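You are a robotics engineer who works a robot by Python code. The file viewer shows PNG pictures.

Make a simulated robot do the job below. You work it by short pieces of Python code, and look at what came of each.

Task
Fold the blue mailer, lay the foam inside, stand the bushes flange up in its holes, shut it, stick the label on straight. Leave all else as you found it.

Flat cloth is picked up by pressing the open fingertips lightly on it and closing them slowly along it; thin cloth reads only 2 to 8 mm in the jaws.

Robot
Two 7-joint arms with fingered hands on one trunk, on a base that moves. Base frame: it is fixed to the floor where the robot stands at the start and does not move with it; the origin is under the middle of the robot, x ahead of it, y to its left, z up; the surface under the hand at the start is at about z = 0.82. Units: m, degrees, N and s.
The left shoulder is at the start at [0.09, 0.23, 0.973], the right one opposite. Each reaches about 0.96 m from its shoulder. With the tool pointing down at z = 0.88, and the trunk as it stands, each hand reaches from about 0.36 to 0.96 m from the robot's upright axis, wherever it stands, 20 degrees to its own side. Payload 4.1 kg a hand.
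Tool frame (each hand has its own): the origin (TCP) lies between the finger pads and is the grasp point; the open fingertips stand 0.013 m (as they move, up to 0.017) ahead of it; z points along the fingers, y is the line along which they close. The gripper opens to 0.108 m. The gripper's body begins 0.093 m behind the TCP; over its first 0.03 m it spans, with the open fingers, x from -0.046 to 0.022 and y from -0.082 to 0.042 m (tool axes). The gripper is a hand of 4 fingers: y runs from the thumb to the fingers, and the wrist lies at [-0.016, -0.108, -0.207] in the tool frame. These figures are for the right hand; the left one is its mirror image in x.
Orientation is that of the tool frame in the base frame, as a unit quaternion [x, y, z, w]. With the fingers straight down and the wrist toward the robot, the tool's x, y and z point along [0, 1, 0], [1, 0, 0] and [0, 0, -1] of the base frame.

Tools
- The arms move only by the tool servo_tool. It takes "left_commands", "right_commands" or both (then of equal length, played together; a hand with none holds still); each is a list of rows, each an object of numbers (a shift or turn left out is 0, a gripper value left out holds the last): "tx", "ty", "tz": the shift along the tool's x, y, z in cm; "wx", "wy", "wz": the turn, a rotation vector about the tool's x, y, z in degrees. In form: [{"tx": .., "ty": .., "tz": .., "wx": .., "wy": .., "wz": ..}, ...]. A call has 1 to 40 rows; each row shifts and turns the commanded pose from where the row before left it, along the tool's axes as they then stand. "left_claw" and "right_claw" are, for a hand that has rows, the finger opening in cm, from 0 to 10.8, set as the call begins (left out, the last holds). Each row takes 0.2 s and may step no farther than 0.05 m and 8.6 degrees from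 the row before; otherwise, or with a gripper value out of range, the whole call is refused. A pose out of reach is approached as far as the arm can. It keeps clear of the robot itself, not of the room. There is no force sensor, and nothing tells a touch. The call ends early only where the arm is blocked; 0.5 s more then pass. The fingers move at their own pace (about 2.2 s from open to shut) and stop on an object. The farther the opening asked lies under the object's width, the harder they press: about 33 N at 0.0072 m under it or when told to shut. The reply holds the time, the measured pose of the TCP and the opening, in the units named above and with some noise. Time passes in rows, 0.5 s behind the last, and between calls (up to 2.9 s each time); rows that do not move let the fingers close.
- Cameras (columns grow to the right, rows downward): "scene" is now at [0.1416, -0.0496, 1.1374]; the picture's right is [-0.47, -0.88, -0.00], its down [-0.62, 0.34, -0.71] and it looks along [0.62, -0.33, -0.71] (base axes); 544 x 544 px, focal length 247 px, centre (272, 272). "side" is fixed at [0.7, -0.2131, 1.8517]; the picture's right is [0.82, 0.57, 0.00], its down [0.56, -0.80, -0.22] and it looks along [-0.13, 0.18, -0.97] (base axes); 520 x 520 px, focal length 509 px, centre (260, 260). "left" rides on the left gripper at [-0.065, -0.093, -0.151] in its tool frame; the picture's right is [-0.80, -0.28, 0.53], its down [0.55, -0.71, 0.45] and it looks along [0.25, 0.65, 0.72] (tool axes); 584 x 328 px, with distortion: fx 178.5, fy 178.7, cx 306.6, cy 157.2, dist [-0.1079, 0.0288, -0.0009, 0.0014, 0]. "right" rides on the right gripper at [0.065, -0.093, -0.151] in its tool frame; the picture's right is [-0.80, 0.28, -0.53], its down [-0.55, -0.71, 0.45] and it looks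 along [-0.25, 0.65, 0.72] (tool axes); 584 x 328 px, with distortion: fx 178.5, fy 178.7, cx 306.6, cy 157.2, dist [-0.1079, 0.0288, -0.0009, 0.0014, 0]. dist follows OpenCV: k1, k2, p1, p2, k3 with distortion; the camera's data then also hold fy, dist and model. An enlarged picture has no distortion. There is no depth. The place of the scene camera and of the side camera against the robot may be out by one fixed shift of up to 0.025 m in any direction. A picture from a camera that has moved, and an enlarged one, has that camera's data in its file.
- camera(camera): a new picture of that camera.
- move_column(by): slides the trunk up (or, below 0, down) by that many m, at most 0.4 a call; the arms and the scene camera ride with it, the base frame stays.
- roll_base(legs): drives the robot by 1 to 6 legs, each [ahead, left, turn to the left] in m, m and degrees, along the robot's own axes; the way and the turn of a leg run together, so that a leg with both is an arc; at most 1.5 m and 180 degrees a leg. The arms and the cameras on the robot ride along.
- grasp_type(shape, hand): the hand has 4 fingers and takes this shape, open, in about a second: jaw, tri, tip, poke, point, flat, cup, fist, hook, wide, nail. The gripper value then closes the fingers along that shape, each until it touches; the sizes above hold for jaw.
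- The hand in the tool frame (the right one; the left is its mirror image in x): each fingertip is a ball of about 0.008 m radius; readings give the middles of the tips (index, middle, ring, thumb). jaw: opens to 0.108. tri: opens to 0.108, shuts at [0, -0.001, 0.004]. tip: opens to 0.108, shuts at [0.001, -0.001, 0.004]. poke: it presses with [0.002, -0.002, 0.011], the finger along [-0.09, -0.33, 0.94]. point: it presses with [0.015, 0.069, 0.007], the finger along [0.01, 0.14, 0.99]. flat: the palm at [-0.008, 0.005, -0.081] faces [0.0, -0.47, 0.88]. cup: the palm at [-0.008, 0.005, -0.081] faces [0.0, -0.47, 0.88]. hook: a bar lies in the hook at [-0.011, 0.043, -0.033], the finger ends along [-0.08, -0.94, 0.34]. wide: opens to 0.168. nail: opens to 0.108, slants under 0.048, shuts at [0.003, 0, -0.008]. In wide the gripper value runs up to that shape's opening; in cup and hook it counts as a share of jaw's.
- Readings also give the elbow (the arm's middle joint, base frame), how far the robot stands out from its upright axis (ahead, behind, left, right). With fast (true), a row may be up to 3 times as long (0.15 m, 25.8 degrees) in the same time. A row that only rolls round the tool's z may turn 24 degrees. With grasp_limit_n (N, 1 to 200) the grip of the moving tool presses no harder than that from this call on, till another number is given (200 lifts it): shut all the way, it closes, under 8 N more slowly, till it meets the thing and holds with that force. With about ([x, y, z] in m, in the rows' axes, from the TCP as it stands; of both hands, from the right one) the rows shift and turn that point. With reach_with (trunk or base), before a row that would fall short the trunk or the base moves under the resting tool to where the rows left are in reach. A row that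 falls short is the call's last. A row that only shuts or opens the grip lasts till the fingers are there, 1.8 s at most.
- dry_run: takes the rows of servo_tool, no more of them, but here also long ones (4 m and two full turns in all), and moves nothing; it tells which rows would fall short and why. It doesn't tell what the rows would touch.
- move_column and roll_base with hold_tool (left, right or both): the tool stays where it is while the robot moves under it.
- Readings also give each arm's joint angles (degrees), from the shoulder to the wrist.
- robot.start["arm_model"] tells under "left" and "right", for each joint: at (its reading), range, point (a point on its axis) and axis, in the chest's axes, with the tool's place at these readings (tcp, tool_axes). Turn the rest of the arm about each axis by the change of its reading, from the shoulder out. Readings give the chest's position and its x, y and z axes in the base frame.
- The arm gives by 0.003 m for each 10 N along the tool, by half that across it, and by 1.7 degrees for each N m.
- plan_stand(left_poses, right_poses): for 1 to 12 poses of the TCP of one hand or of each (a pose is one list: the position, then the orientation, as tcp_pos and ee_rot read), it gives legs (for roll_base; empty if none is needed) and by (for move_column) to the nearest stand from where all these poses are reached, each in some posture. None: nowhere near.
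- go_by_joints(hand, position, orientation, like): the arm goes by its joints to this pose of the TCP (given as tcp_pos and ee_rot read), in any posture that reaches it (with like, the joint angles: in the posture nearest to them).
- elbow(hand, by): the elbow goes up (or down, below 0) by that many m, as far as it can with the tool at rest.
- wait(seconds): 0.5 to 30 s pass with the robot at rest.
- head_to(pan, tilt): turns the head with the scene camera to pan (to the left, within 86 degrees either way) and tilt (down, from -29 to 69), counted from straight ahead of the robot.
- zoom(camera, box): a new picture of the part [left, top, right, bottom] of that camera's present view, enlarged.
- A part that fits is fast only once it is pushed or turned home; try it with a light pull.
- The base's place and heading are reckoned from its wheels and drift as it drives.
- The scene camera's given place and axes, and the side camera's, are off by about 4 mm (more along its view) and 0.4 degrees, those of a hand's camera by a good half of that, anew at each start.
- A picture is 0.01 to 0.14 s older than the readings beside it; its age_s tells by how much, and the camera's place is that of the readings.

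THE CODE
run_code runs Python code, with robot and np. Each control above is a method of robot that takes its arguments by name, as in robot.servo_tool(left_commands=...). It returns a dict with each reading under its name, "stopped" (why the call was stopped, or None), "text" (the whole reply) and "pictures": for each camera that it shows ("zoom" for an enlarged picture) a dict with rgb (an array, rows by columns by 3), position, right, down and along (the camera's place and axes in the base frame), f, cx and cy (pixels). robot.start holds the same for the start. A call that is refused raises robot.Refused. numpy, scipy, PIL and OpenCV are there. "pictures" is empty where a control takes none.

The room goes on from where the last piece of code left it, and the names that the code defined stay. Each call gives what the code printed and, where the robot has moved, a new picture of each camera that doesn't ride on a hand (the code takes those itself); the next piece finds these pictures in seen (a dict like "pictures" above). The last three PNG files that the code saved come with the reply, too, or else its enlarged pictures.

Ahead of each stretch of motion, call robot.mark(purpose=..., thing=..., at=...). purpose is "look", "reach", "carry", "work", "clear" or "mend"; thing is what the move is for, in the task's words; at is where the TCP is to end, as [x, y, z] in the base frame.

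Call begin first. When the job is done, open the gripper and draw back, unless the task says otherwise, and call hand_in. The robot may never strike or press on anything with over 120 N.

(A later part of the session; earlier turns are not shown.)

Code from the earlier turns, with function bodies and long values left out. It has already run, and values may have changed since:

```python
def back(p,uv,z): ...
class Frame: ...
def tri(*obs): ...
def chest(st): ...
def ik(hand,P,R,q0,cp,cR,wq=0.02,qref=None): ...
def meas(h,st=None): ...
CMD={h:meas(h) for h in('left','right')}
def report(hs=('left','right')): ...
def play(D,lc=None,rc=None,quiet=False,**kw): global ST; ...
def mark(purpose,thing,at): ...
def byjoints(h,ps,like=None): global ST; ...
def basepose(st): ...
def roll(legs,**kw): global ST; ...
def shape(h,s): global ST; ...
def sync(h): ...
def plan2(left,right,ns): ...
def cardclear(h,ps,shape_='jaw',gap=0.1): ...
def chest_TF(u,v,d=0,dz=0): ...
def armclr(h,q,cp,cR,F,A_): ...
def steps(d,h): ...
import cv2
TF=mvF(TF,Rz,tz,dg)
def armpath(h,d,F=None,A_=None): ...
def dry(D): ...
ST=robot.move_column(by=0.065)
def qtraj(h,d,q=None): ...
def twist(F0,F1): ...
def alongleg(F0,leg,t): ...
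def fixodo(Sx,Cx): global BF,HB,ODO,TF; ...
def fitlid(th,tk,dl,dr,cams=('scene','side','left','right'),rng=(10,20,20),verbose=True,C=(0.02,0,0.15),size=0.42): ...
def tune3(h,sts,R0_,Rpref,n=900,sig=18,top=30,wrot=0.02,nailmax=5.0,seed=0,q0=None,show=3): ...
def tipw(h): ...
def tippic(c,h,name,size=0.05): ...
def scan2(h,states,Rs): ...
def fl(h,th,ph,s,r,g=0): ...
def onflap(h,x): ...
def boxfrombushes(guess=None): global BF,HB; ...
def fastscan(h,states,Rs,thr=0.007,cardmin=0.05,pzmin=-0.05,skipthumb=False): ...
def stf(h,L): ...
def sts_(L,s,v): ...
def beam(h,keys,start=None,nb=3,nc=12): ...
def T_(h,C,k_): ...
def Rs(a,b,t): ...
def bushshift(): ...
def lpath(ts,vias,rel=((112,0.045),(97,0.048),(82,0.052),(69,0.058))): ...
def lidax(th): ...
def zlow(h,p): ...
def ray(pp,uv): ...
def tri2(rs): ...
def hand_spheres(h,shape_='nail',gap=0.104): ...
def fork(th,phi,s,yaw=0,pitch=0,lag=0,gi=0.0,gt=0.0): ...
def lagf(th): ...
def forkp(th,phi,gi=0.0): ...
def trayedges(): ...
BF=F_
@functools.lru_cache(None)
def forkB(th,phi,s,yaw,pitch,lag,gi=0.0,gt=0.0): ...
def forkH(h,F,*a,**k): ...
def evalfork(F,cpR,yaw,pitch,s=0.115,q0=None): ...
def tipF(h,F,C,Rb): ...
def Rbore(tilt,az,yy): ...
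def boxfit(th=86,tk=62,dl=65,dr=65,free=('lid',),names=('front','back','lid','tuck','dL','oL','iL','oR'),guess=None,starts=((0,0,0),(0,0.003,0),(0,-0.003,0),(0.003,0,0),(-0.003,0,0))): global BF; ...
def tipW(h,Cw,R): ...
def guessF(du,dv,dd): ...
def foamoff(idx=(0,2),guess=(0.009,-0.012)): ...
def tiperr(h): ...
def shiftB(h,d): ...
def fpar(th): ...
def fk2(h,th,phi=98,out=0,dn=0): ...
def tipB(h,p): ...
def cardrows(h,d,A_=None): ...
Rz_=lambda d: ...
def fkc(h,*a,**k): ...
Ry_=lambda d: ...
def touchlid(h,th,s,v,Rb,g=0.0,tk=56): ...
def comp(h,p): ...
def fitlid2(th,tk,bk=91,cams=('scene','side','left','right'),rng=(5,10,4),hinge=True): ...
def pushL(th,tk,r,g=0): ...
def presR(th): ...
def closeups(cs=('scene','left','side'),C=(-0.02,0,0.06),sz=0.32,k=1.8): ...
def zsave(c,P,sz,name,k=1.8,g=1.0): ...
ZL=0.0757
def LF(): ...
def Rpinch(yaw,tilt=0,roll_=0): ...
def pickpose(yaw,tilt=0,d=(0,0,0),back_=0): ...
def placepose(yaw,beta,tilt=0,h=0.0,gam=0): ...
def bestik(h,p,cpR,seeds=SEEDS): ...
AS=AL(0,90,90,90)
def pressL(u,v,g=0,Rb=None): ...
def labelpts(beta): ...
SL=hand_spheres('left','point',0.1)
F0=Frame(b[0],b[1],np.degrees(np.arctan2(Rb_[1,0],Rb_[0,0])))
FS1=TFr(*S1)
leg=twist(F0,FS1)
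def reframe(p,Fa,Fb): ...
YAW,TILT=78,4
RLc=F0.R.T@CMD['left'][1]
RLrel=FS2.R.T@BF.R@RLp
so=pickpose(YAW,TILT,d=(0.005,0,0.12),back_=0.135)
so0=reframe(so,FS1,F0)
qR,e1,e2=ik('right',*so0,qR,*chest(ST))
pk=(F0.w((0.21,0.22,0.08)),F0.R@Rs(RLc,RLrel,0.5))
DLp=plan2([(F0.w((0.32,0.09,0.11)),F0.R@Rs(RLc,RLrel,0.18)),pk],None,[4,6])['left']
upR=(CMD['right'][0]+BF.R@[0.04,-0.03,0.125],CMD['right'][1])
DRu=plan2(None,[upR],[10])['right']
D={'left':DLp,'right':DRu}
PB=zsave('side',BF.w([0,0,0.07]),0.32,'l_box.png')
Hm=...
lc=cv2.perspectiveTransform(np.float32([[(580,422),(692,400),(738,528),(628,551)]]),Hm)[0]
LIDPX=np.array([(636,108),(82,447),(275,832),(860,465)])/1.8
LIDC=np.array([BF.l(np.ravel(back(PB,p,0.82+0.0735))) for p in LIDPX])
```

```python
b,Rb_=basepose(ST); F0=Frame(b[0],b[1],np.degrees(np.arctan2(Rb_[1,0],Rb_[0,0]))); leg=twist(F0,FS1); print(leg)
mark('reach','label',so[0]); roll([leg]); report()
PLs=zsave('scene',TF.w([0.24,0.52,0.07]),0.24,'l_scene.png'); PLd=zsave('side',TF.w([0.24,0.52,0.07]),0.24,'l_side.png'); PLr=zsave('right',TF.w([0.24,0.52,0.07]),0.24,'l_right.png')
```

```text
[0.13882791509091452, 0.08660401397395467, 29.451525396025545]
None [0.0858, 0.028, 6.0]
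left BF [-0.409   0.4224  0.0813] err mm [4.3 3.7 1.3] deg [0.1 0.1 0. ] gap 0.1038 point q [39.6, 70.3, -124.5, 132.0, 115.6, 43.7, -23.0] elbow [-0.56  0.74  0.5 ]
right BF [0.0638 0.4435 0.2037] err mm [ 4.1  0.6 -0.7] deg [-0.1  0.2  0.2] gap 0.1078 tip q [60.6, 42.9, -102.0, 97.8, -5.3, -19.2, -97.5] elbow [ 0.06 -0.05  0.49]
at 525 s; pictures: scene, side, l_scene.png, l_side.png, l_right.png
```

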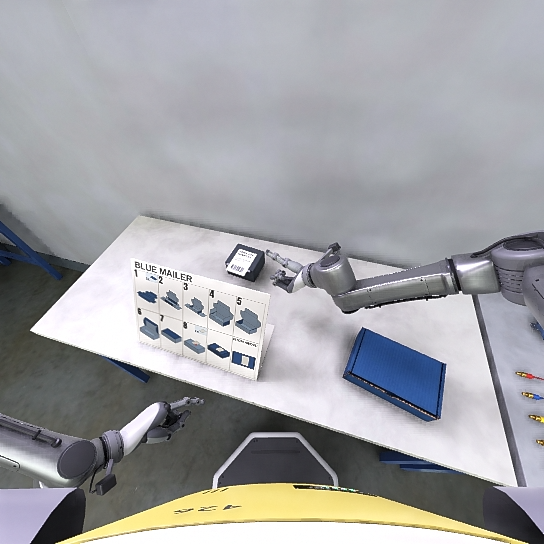

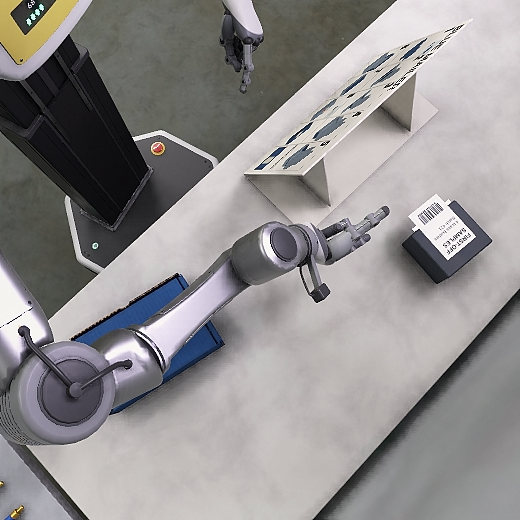

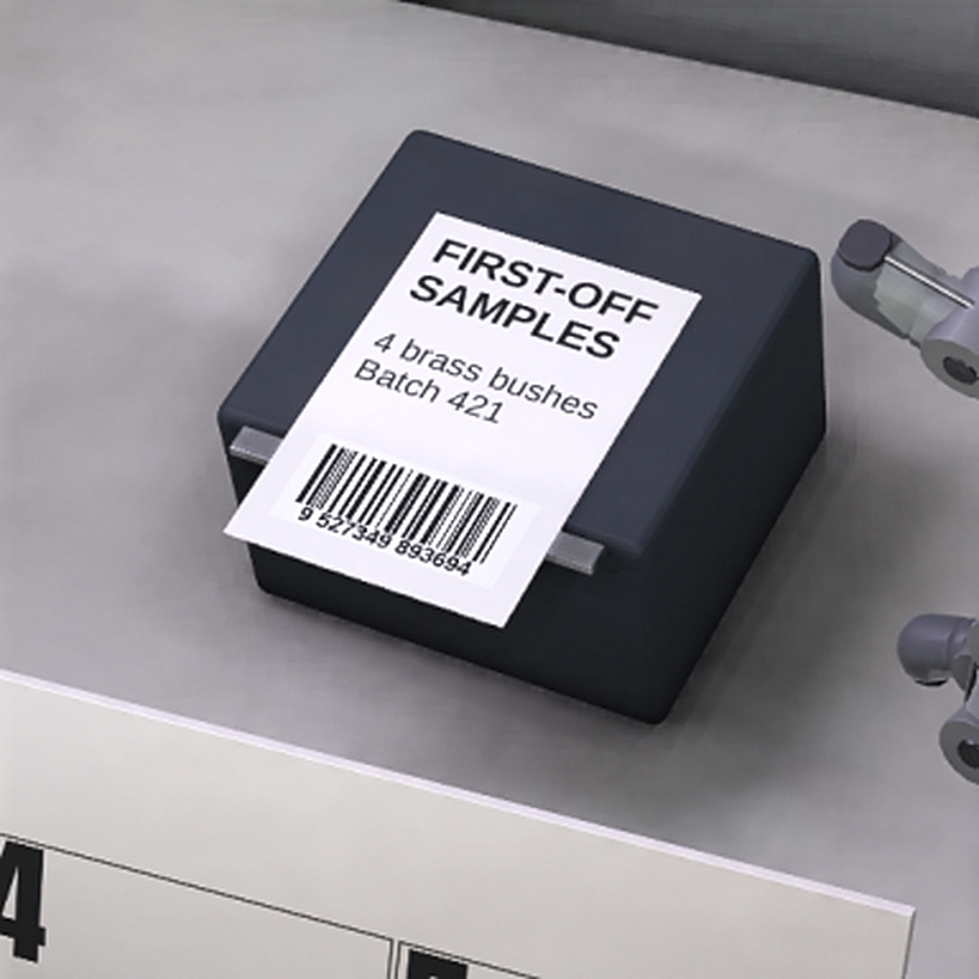

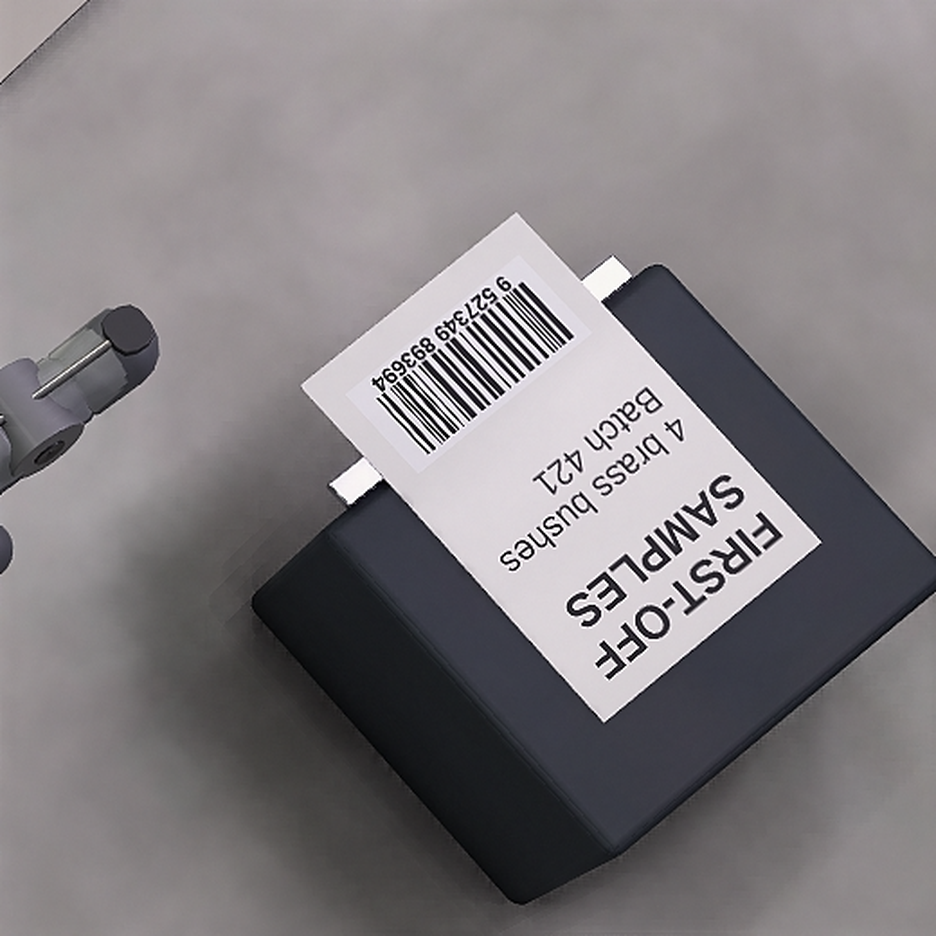

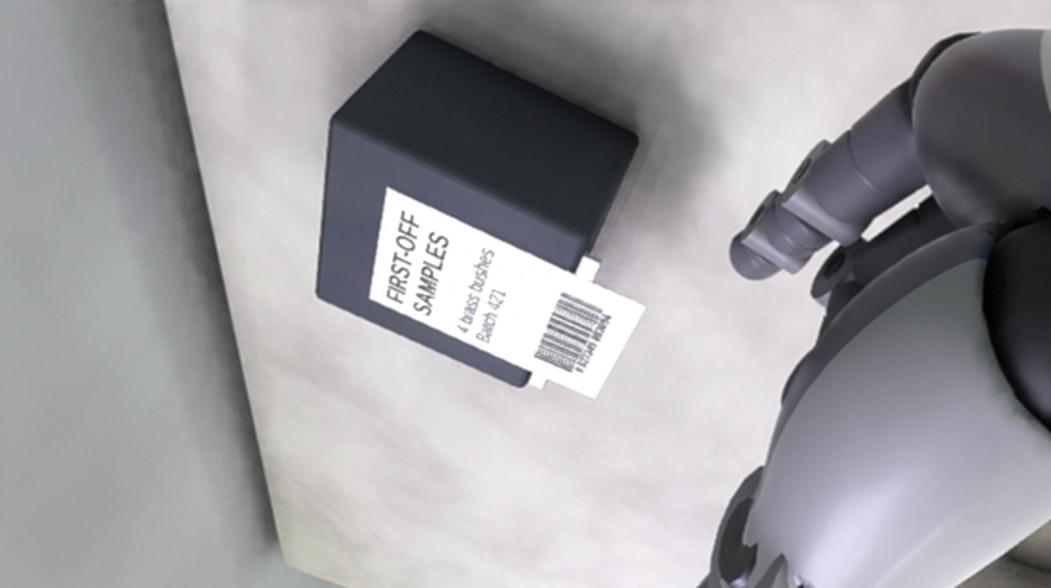

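```python
sync('left'); sync('right')
px={'scene':[(503,627),(223,535),(436,211),(701,295)],'side':[(301,385),(517,212),(822,542),(606,723)],'right':[(645,305),(596,398),(368,300),(386,187)]}
Cx=[];Sx=[]
for i in range(4):
    X,e=tri((PLs,np.array(px['scene'][i])/1.8),(PLr,np.array(px['right'][i])/1.8)); Cx.append(X); S_=np.ravel(back(PLd,np.array(px['side'][i])/1.8,0.82+ZL)); Sx.append(S_)
    print(TF.l(X).round(4),e,TF.l(S_).round(4),TF.l(np.ravel(back(PLs,np.array(px['scene'][i])/1.8,0.82+ZL))).round(4),TF.l(np.ravel(back(PLr,np.array(px['right'][i])/1.8,0.82+ZL))).round(4))
PBs=zsave('scene',BF.w([0,0,0.07]),0.32,'l_box.png')
```

```text
[0.1974 0.5006 0.075 ] [0.0008 0.0008] [0.1948 0.5042 0.0757] [0.1977 0.501  0.0757] [0.1968 0.4988 0.0757]
[0.2056 0.5757 0.0753] [0.0008 0.0008] [0.2037 0.5793 0.0757] [0.2062 0.576  0.0757] [0.205  0.574  0.0757]
[0.3196 0.5623 0.0767] [0.0004 0.0004] [0.3167 0.5662 0.0757] [0.3209 0.5628 0.0757] [0.3198 0.5632 0.0757]
[0.3111 0.4874 0.075 ] [0.0004 0.0004] [0.3082 0.4911 0.0757] [0.3111 0.4874 0.0757] [0.3103 0.4862 0.0757]
at 525 s; pictures: l_box.png
```

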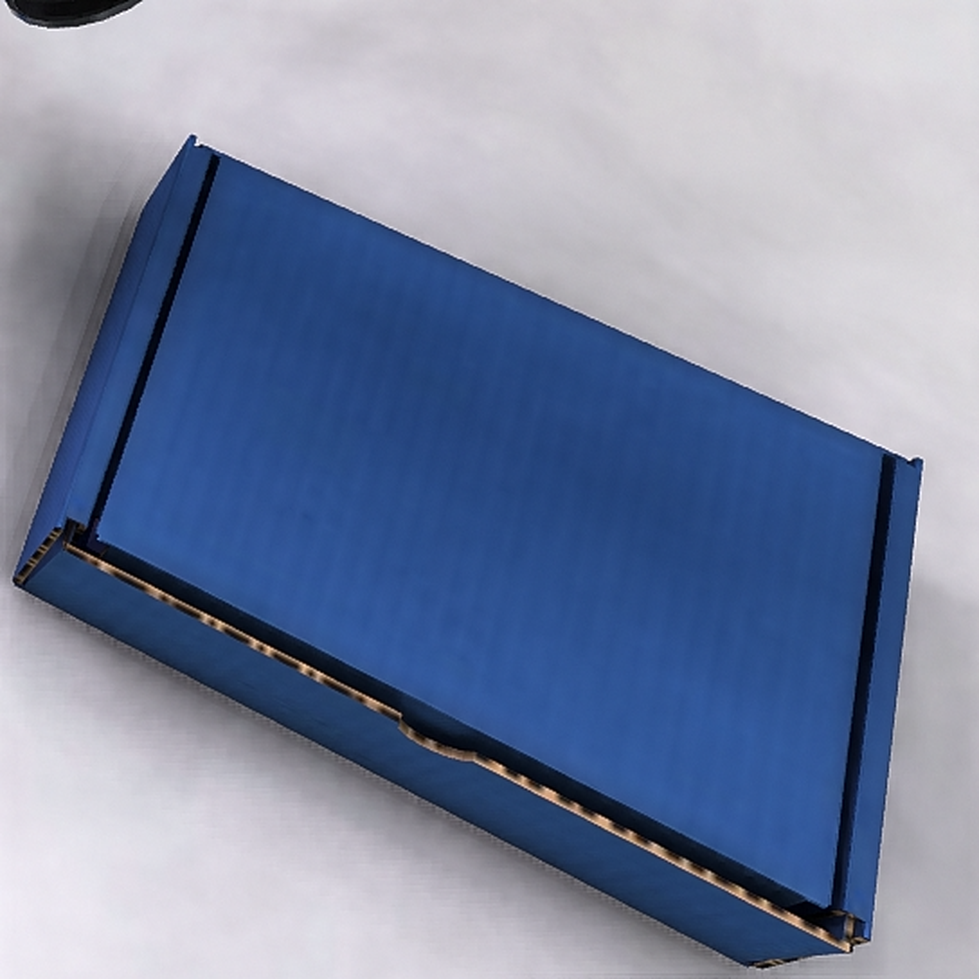

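```python
Cb=[np.ravel(back(PBs,np.array(p)/1.8,0.82+0.0735)) for p in ((97,538),(832,905))]; print([BF.l(c).round(4) for c in Cb])
Sb=[BF.w(LIDC[0]),BF.w(LIDC[1])]
fixodo(np.array(Sx+Sb)[:,:2],np.array(Cx+Cb)[:,:2])
Lc=np.array([TF.l(c)[:2] for c in Cx]); ax=(Lc[2]+Lc[3]-Lc[0]-Lc[1]); LFt=(*Lc.mean(0),np.degrees(np.arctan2(ax[1],ax[0]))); ZL=0.0753; print(LFt)
def dispdist(h,p,shape_,gap):
    """clearance of hand spheres to dispenser body, peel bar, table and label overhang (mm)"""
    out={}
    for n,S in hand_spheres(h,shape_,gap).items():
        X=LF().l(S[:,:3]@p[1].T+p[0])
        def bx(lo,hi): return (np.linalg.norm(X-np.clip(X,lo,hi),axis=1)-S[:,3]).min()*1000
        for m,d in (('body',bx([-0.025,-0.059,0],[0.085,0.059,0.076])),('bar',bx([-0.0335,-0.05,0.071],[-0.025,0.05,0.0753])),('table',(X[:,2]-S[:,3]).min()*1000),('label',bx([-0.057,-0.038,ZL],[0.057,0.038,ZL]))):
            if d<12: out[n+'-'+m]=round(d,1)
    return out
for gap in (0.03,0.0):
    print(gap,dispdist('right',pickpose(YAW,TILT),'tip',gap),cardclear('right',pickpose(YAW,TILT),'tip',gap))
print(dispdist('right',pickpose(YAW,TILT,back_=0.045),'tip',0.03),ST['right_fingertips'])
```

```text
[array([-0.0773,  0.1099,  0.0735]), array([-0.0761, -0.1103,  0.0735])]
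drift -0.31 [ 0.9 -3.3] res [[-0.3, 0.2], [0.8, 0.1], [-0.3, -0.0], [-0.7, -0.1], [1.0, -0.6], [-0.5, 0.5]]
(np.float64(0.255979567102988), np.float64(0.535169732558579), np.float64(-6.3718479258112835))
0.03 {'curled-label': np.float64(9.0)} 66
0.0 {'index-bar': np.float64(5.4), 'index-label': np.float64(1.0), 'thumb-bar': np.float64(10.3), 'thumb-label': np.float64(-1.4), 'curled-label': np.float64(9.0)} 66
{} [[0.0004, 0.0597, 0.0031], [-0.01, -0.0043, -0.0507], [-0.0266, -0.0086, -0.0607], [-0.0069, -0.0615, 0.0028]]
at 525 s; pictures: none, as the robot has not moved
```

```python
DR=plan2(None,[pickpose(YAW,TILT,d=(0.002,0,0.03),back_=0.075),pickpose(YAW,TILT,back_=0.036)],[6,4])['right']; print(dry({'right':DR}),armpath('right',DR,A_=AS),[cardclear('right',p,'tip',0.06) for p in DR])
mark('reach','label',pickpose(YAW,TILT)[0]); play({'right':DR},rc=3.6)
def labshots(C=None,sz=0.16,cs=('scene','side','right')):
    out={}
    for c in cs: out[c]=zsave(c,LF().w([-0.035,-0.03,ZL]) if C is None else C,sz,'l_%s.png'%c)
    return out
PQ=labshots(); P,R=meas('right'); print([LF().l(P+R@np.array(t)).round(4) for t in (ST['right_fingertips'][0],ST['right_fingertips'][3])],ST['right_fingertips'])
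```

```text
every row is in reach {'card': 57, 'lid': 180, 'margin': (42, 2), 'err': np.float64(0.0), 'q': [51.0, 19.0, -95.0, 58.0, -6.0, -4.0, -104.0], 'steps': (np.float64(0.0218), np.float64(0.1)), 'n': 10} [83, 78, 77, 74, 70, 67, 65, 65, 65, 65]
t 527.6 rows 10
right BF [0.0669 0.5422 0.0769] err mm [ 0.3 -1.  -0.2] deg [0.1 0.1 0.3] gap 0.0366 tip q [50.7, 19.0, -95.6, 58.3, -7.8, -4.0, -102.1] elbow [-0.02  0.06  0.37]
[array([-0.0541, -0.0556,  0.0514]), array([-0.0553, -0.0531,  0.1024])] [[-0.0004, 0.0253, 0.004], [-0.01, -0.0043, -0.0507], [-0.0266, -0.0086, -0.0607], [-0.0023, -0.0257, 0.0027]]
at 528 s; pictures: scene, side, l_scene.png, l_side.png, l_right.png
```

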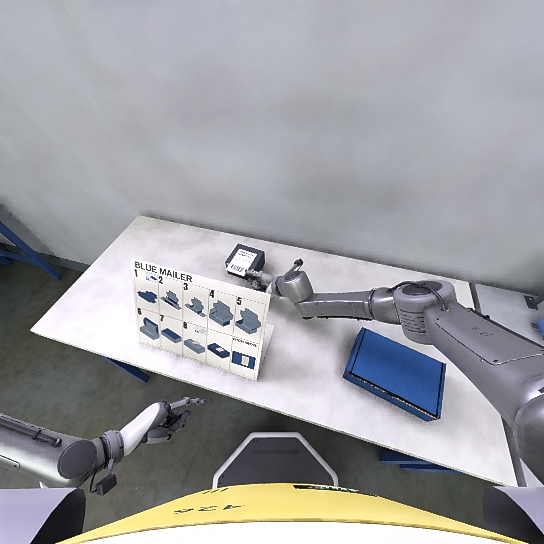

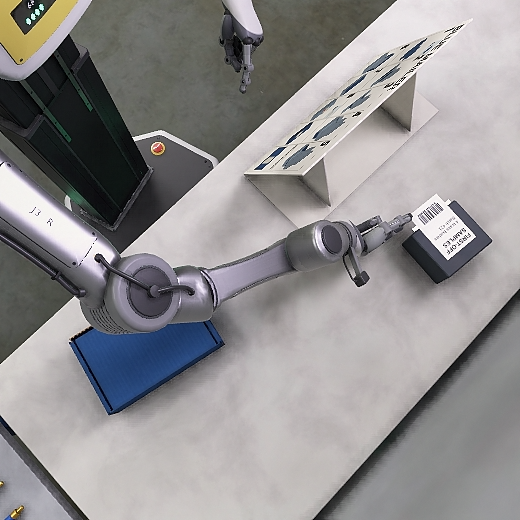

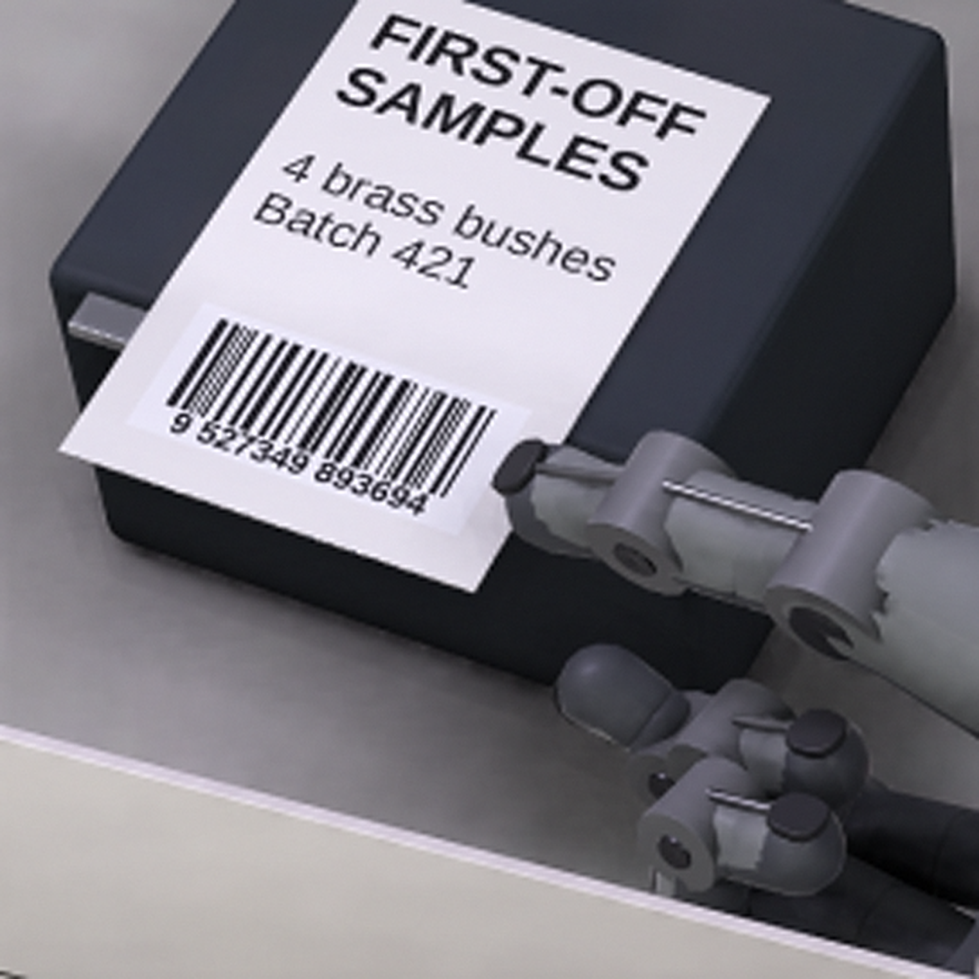

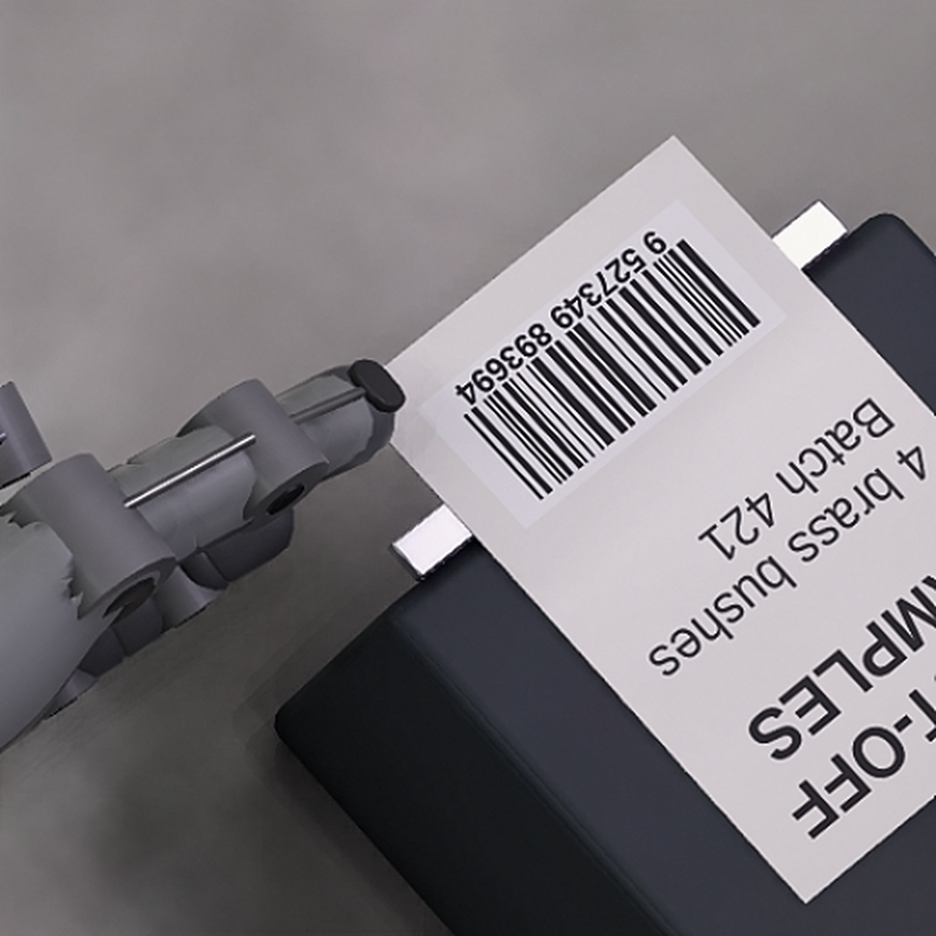

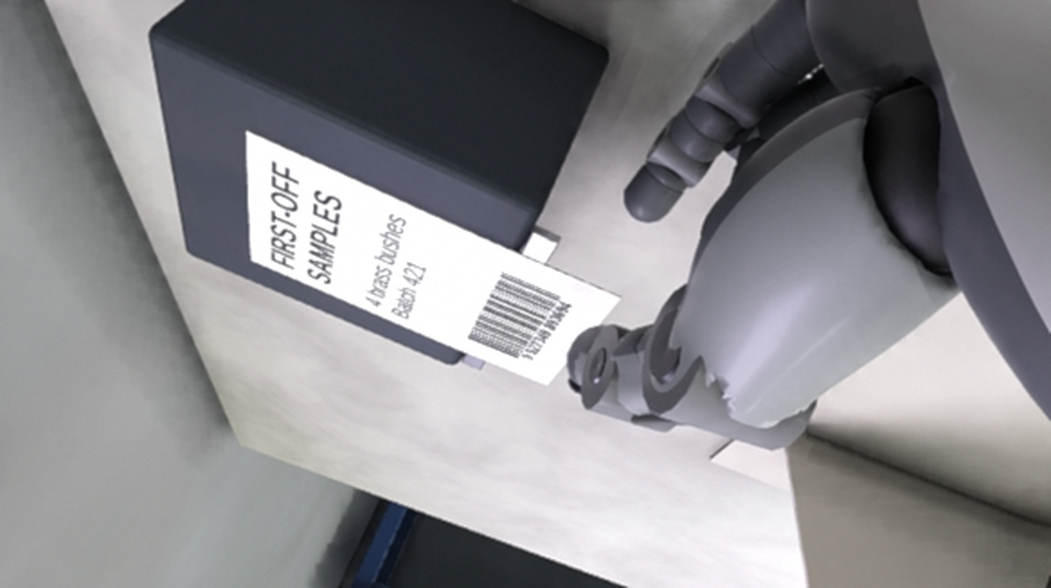

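```python
for a,b in (((474,593),(621,296)),((60,449),(548,386)),((770,98),(246,131))):
    X,e=tri((PQ['scene'],np.array(a)/1.8),(PQ['right'],np.array(b)/1.8)); print(LF().l(X).round(4),e)
gp=pickpose(YAW,TILT,d=(0.0005,0.001,0.0005)); DR=plan2(None,[gp],[3])['right']; print(dispdist('right',gp,'tip',0.0),dispdist('right',gp,'tip',0.036))
mark('reach','label',gp[0]); play({'right':DR},rc=2.0)
P,R=meas('right'); print([LF().l(P+R@np.array(t)).round(4) for t in (ST['right_fingertips'][0],ST['right_fingertips'][3])])
PQ=labshots()
```

```text
[-0.0573 -0.0375  0.0752] [0.0005 0.0005]
[-0.0572  0.0376  0.0762] [0.0009 0.0009]
[ 0.0567 -0.038   0.0762] [0.0002 0.0002]
{'index-bar': np.float64(4.8), 'index-label': np.float64(0.5), 'thumb-bar': np.float64(10.1), 'thumb-label': np.float64(-0.9), 'curled-label': np.float64(7.9)} {'curled-label': np.float64(7.9)}
t 528.8 rows 3
right BF [0.0711 0.579  0.0762] err mm [ 0.7 -1.   1.1] deg [ 0.  -0.1  0.2] gap 0.0204 tip q [52.6, 12.4, -97.0, 48.1, -5.0, -0.1, -101.9] elbow [-0.04  0.1   0.37]
[array([-0.0446, -0.0205,  0.0646]), array([-0.0456, -0.0188,  0.0887])]
at 529 s; pictures: scene, side, l_scene.png, l_side.png, l_right.png
```

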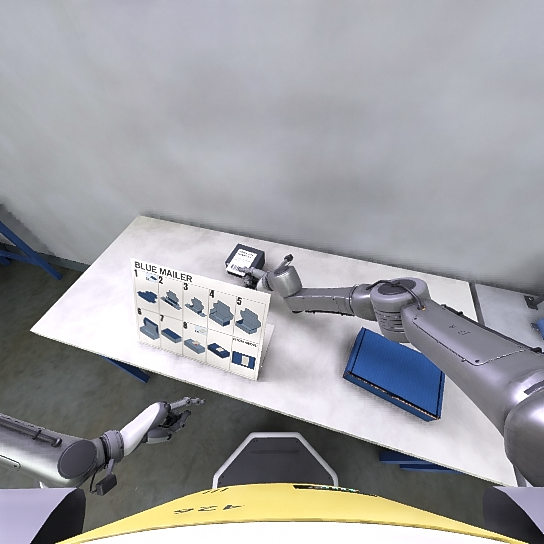

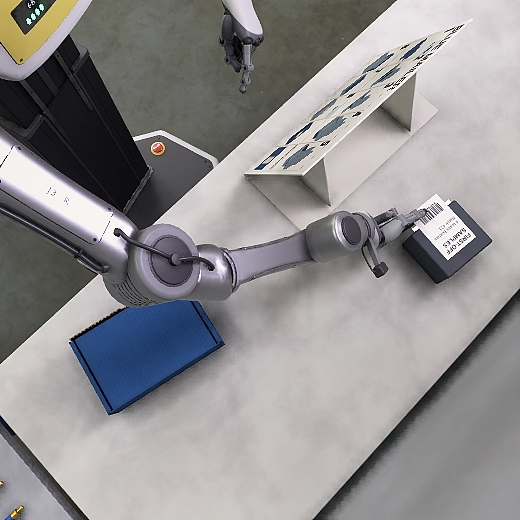

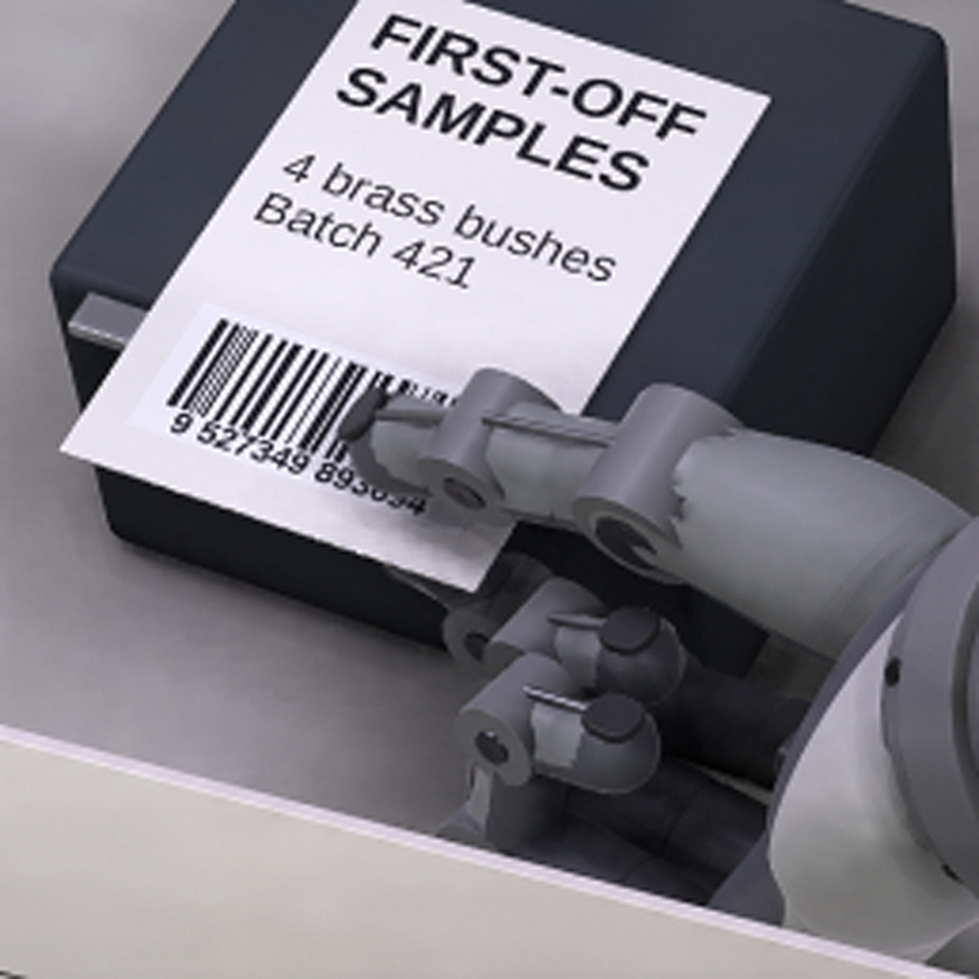

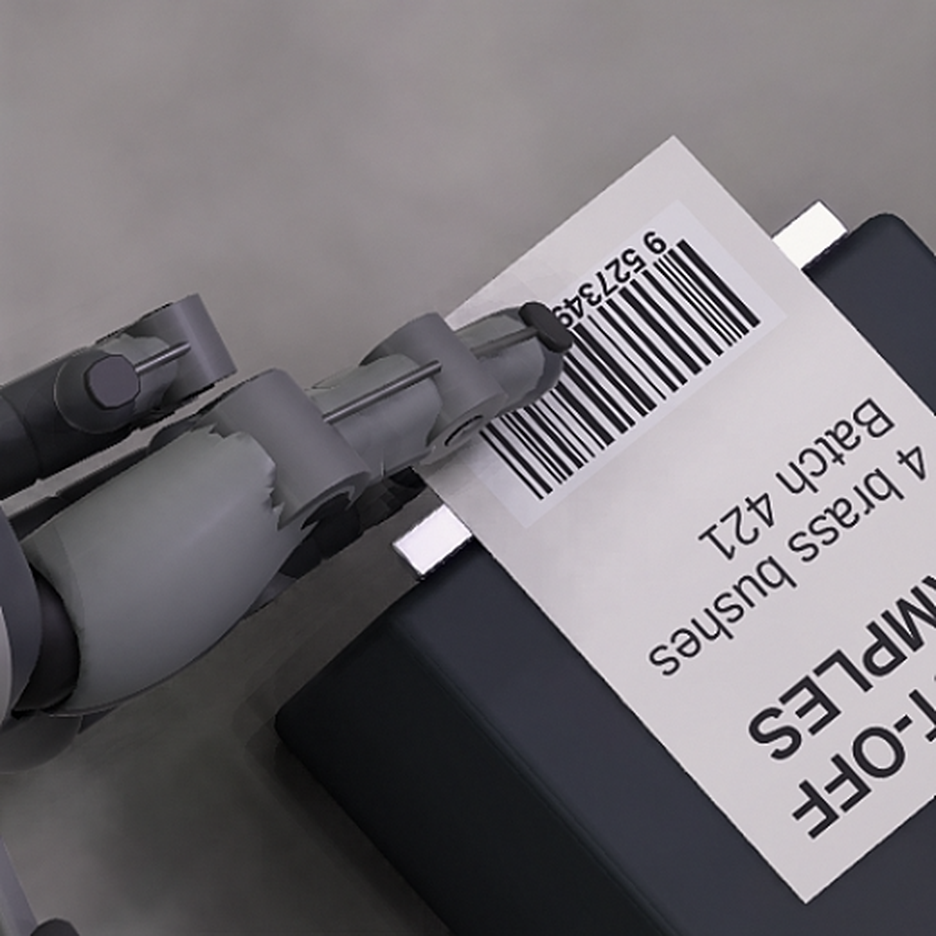

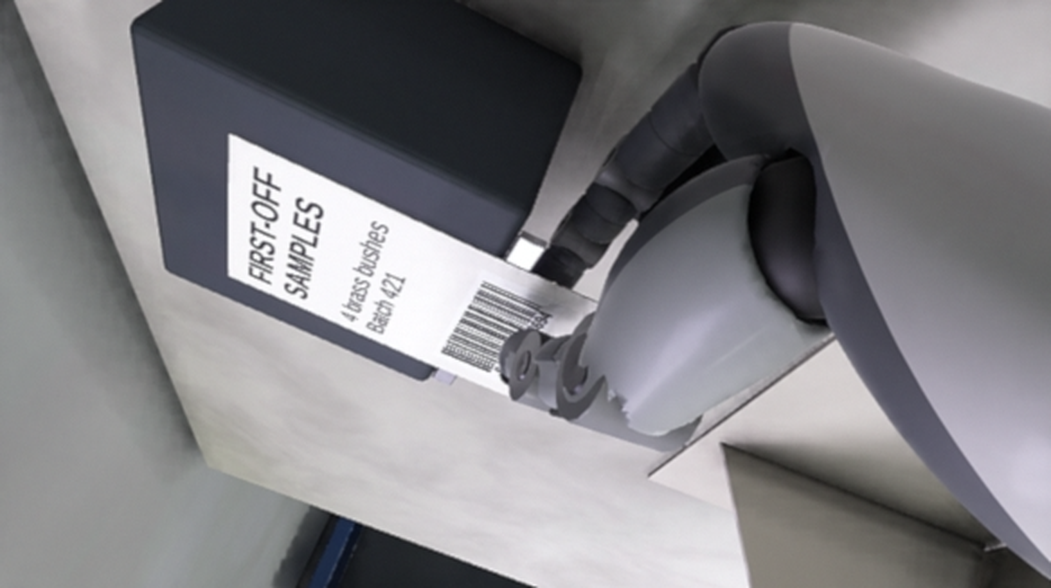

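```python
mark('work','label: pinch it',CMD['right'][0]); play({'right':[CMD['right']]},rc=0,grasp_limit_n=12)
P,R=meas('right'); print([LF().l(P+R@np.array(t)).round(4) for t in (ST['right_fingertips'][0],ST['right_fingertips'][3])],ST['right_fingertips'])
PQ=labshots(LF().w([-0.01,-0.01,ZL]),0.18)
```

```text
t 530.1 rows 1
right BF [0.0708 0.5814 0.0751] err mm [0.4 1.4 0. ] deg [0.1 0.1 0.3] gap 0.0 tip q [52.7, 12.1, -97.2, 47.7, -4.8, 0.1, -101.8] elbow [-0.03  0.1   0.37]
[array([-0.0426, -0.0158,  0.069 ]), array([-0.0438, -0.0164,  0.0829])] [[0.0024, 0.0058, 0.0046], [-0.0098, -0.0046, -0.0512], [-0.0267, -0.008, -0.0605], [0.0013, -0.008, 0.0029]]
at 530 s; pictures: scene, side, l_scene.png, l_side.png, l_right.png
```

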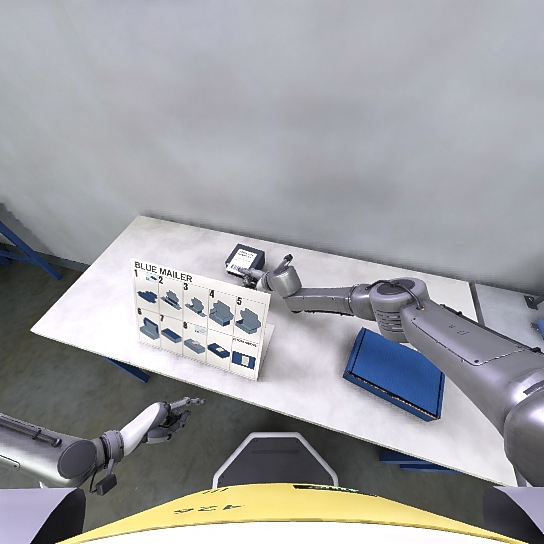

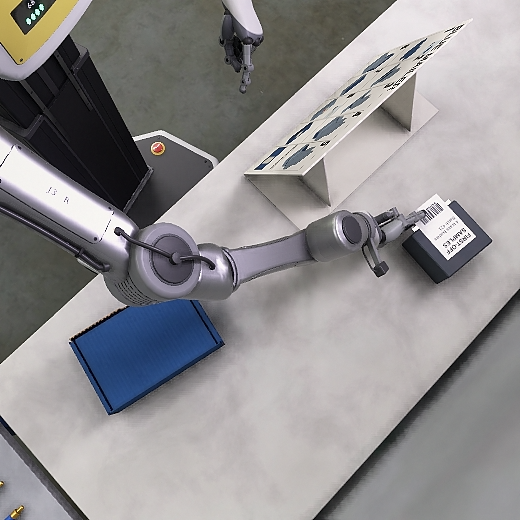

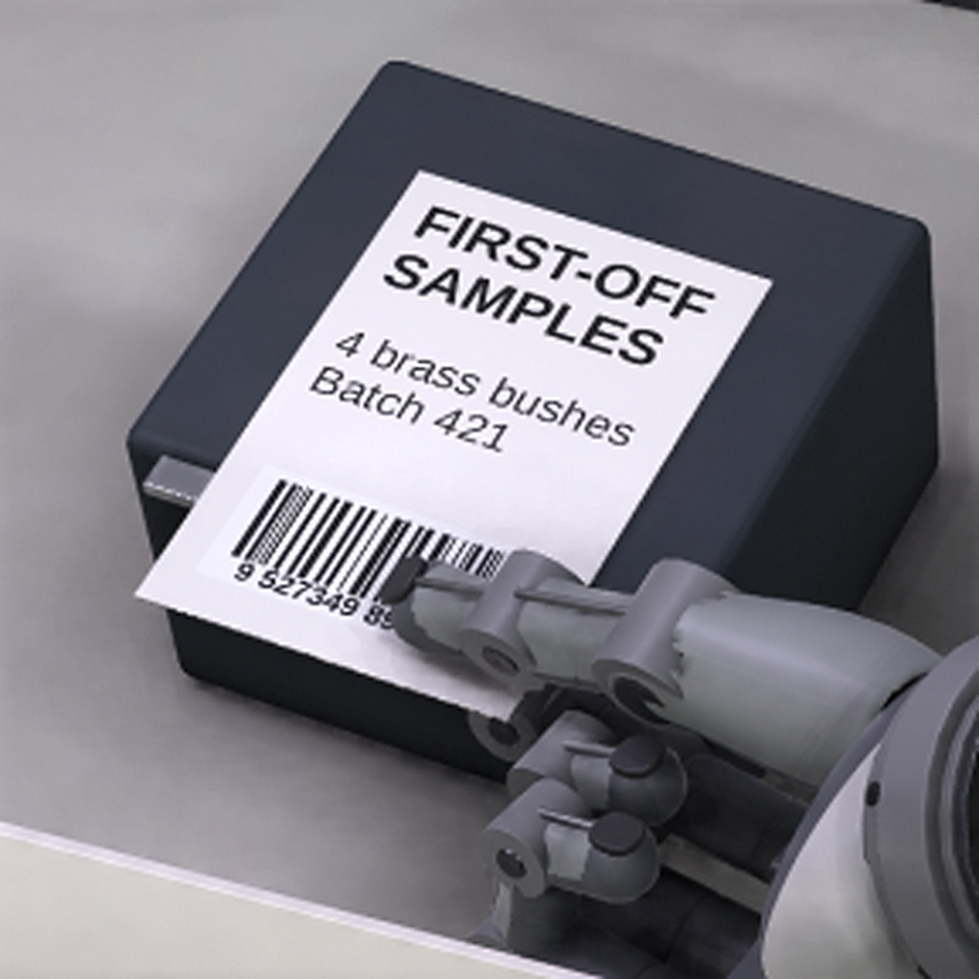

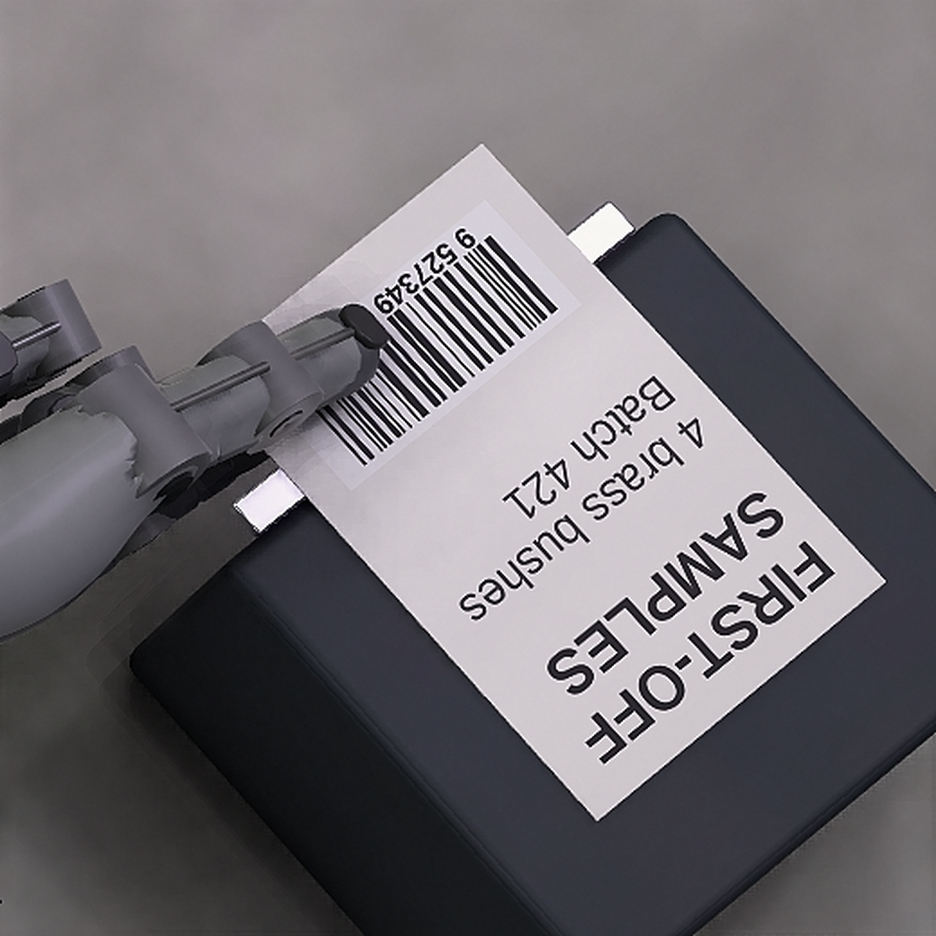

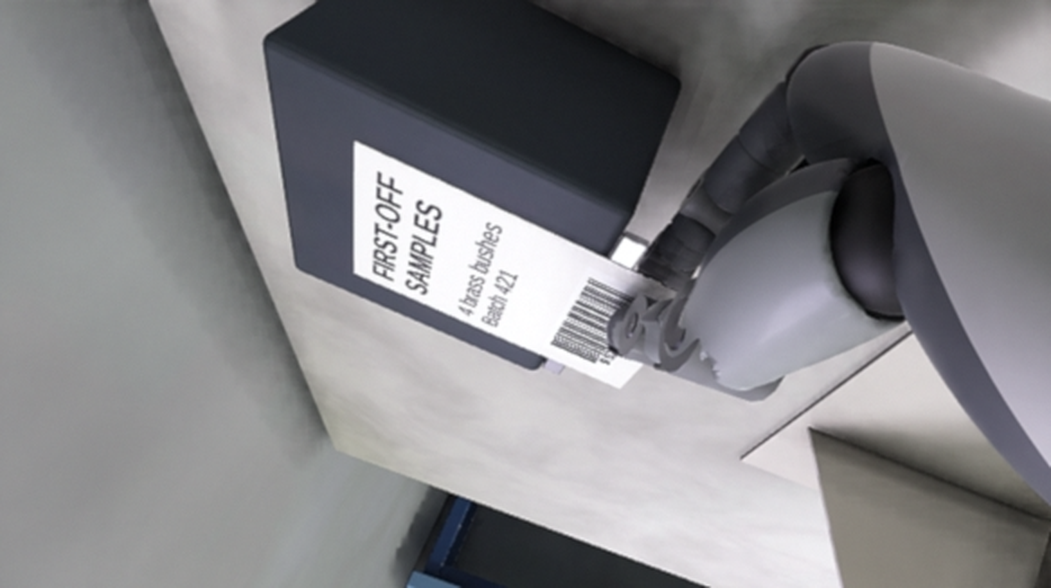

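```python
G0=CMD['right']; Lf=LF(); piv=Lf.w([0.057,0,ZL])
def peel(beta,d=(0,0,0)):
    Rr=Lf.R@Ry_(beta)@Lf.R.T; return piv+Rr@(G0[0]-piv)+Lf.R@np.array(d,float),Rr@G0[1]
DR=plan2(None,[peel(4),peel(8),peel(12)],[1,1,1])['right']; print(dry({'right':DR}),armpath('right',DR,A_=AS))
mark('work','label: peel it off',DR[-1][0]); play({'right':DR})
P,R=meas('right'); print([LF().l(P+R@np.array(t)).round(4) for t in (ST['right_fingertips'][0],ST['right_fingertips'][3])])
PQ=labshots(LF().w([-0.01,-0.01,ZL+0.01]),0.18)
```

```text
every row is in reach {'card': 57, 'lid': 212, 'margin': (36, 2), 'err': np.float64(0.0), 'q': [60.0, 15.0, -106.0, 50.0, 4.0, 9.0, -91.0], 'steps': (np.float64(0.0072), np.float64(4.0)), 'n': 3}
t 531.2 rows 3
right BF [0.0735 0.5815 0.0956] err mm [ 0.8  1.3 -1. ] deg [0.2 0.4 0.1] gap 0.0 tip q [60.0, 14.9, -106.1, 51.2, 3.8, 7.8, -90.7] elbow [-0.01  0.11  0.42]
[array([-0.0412, -0.016 ,  0.089 ]), array([-0.04  , -0.0162,  0.102 ])]
at 531 s; pictures: scene, side, l_scene.png, l_side.png, l_right.png
```

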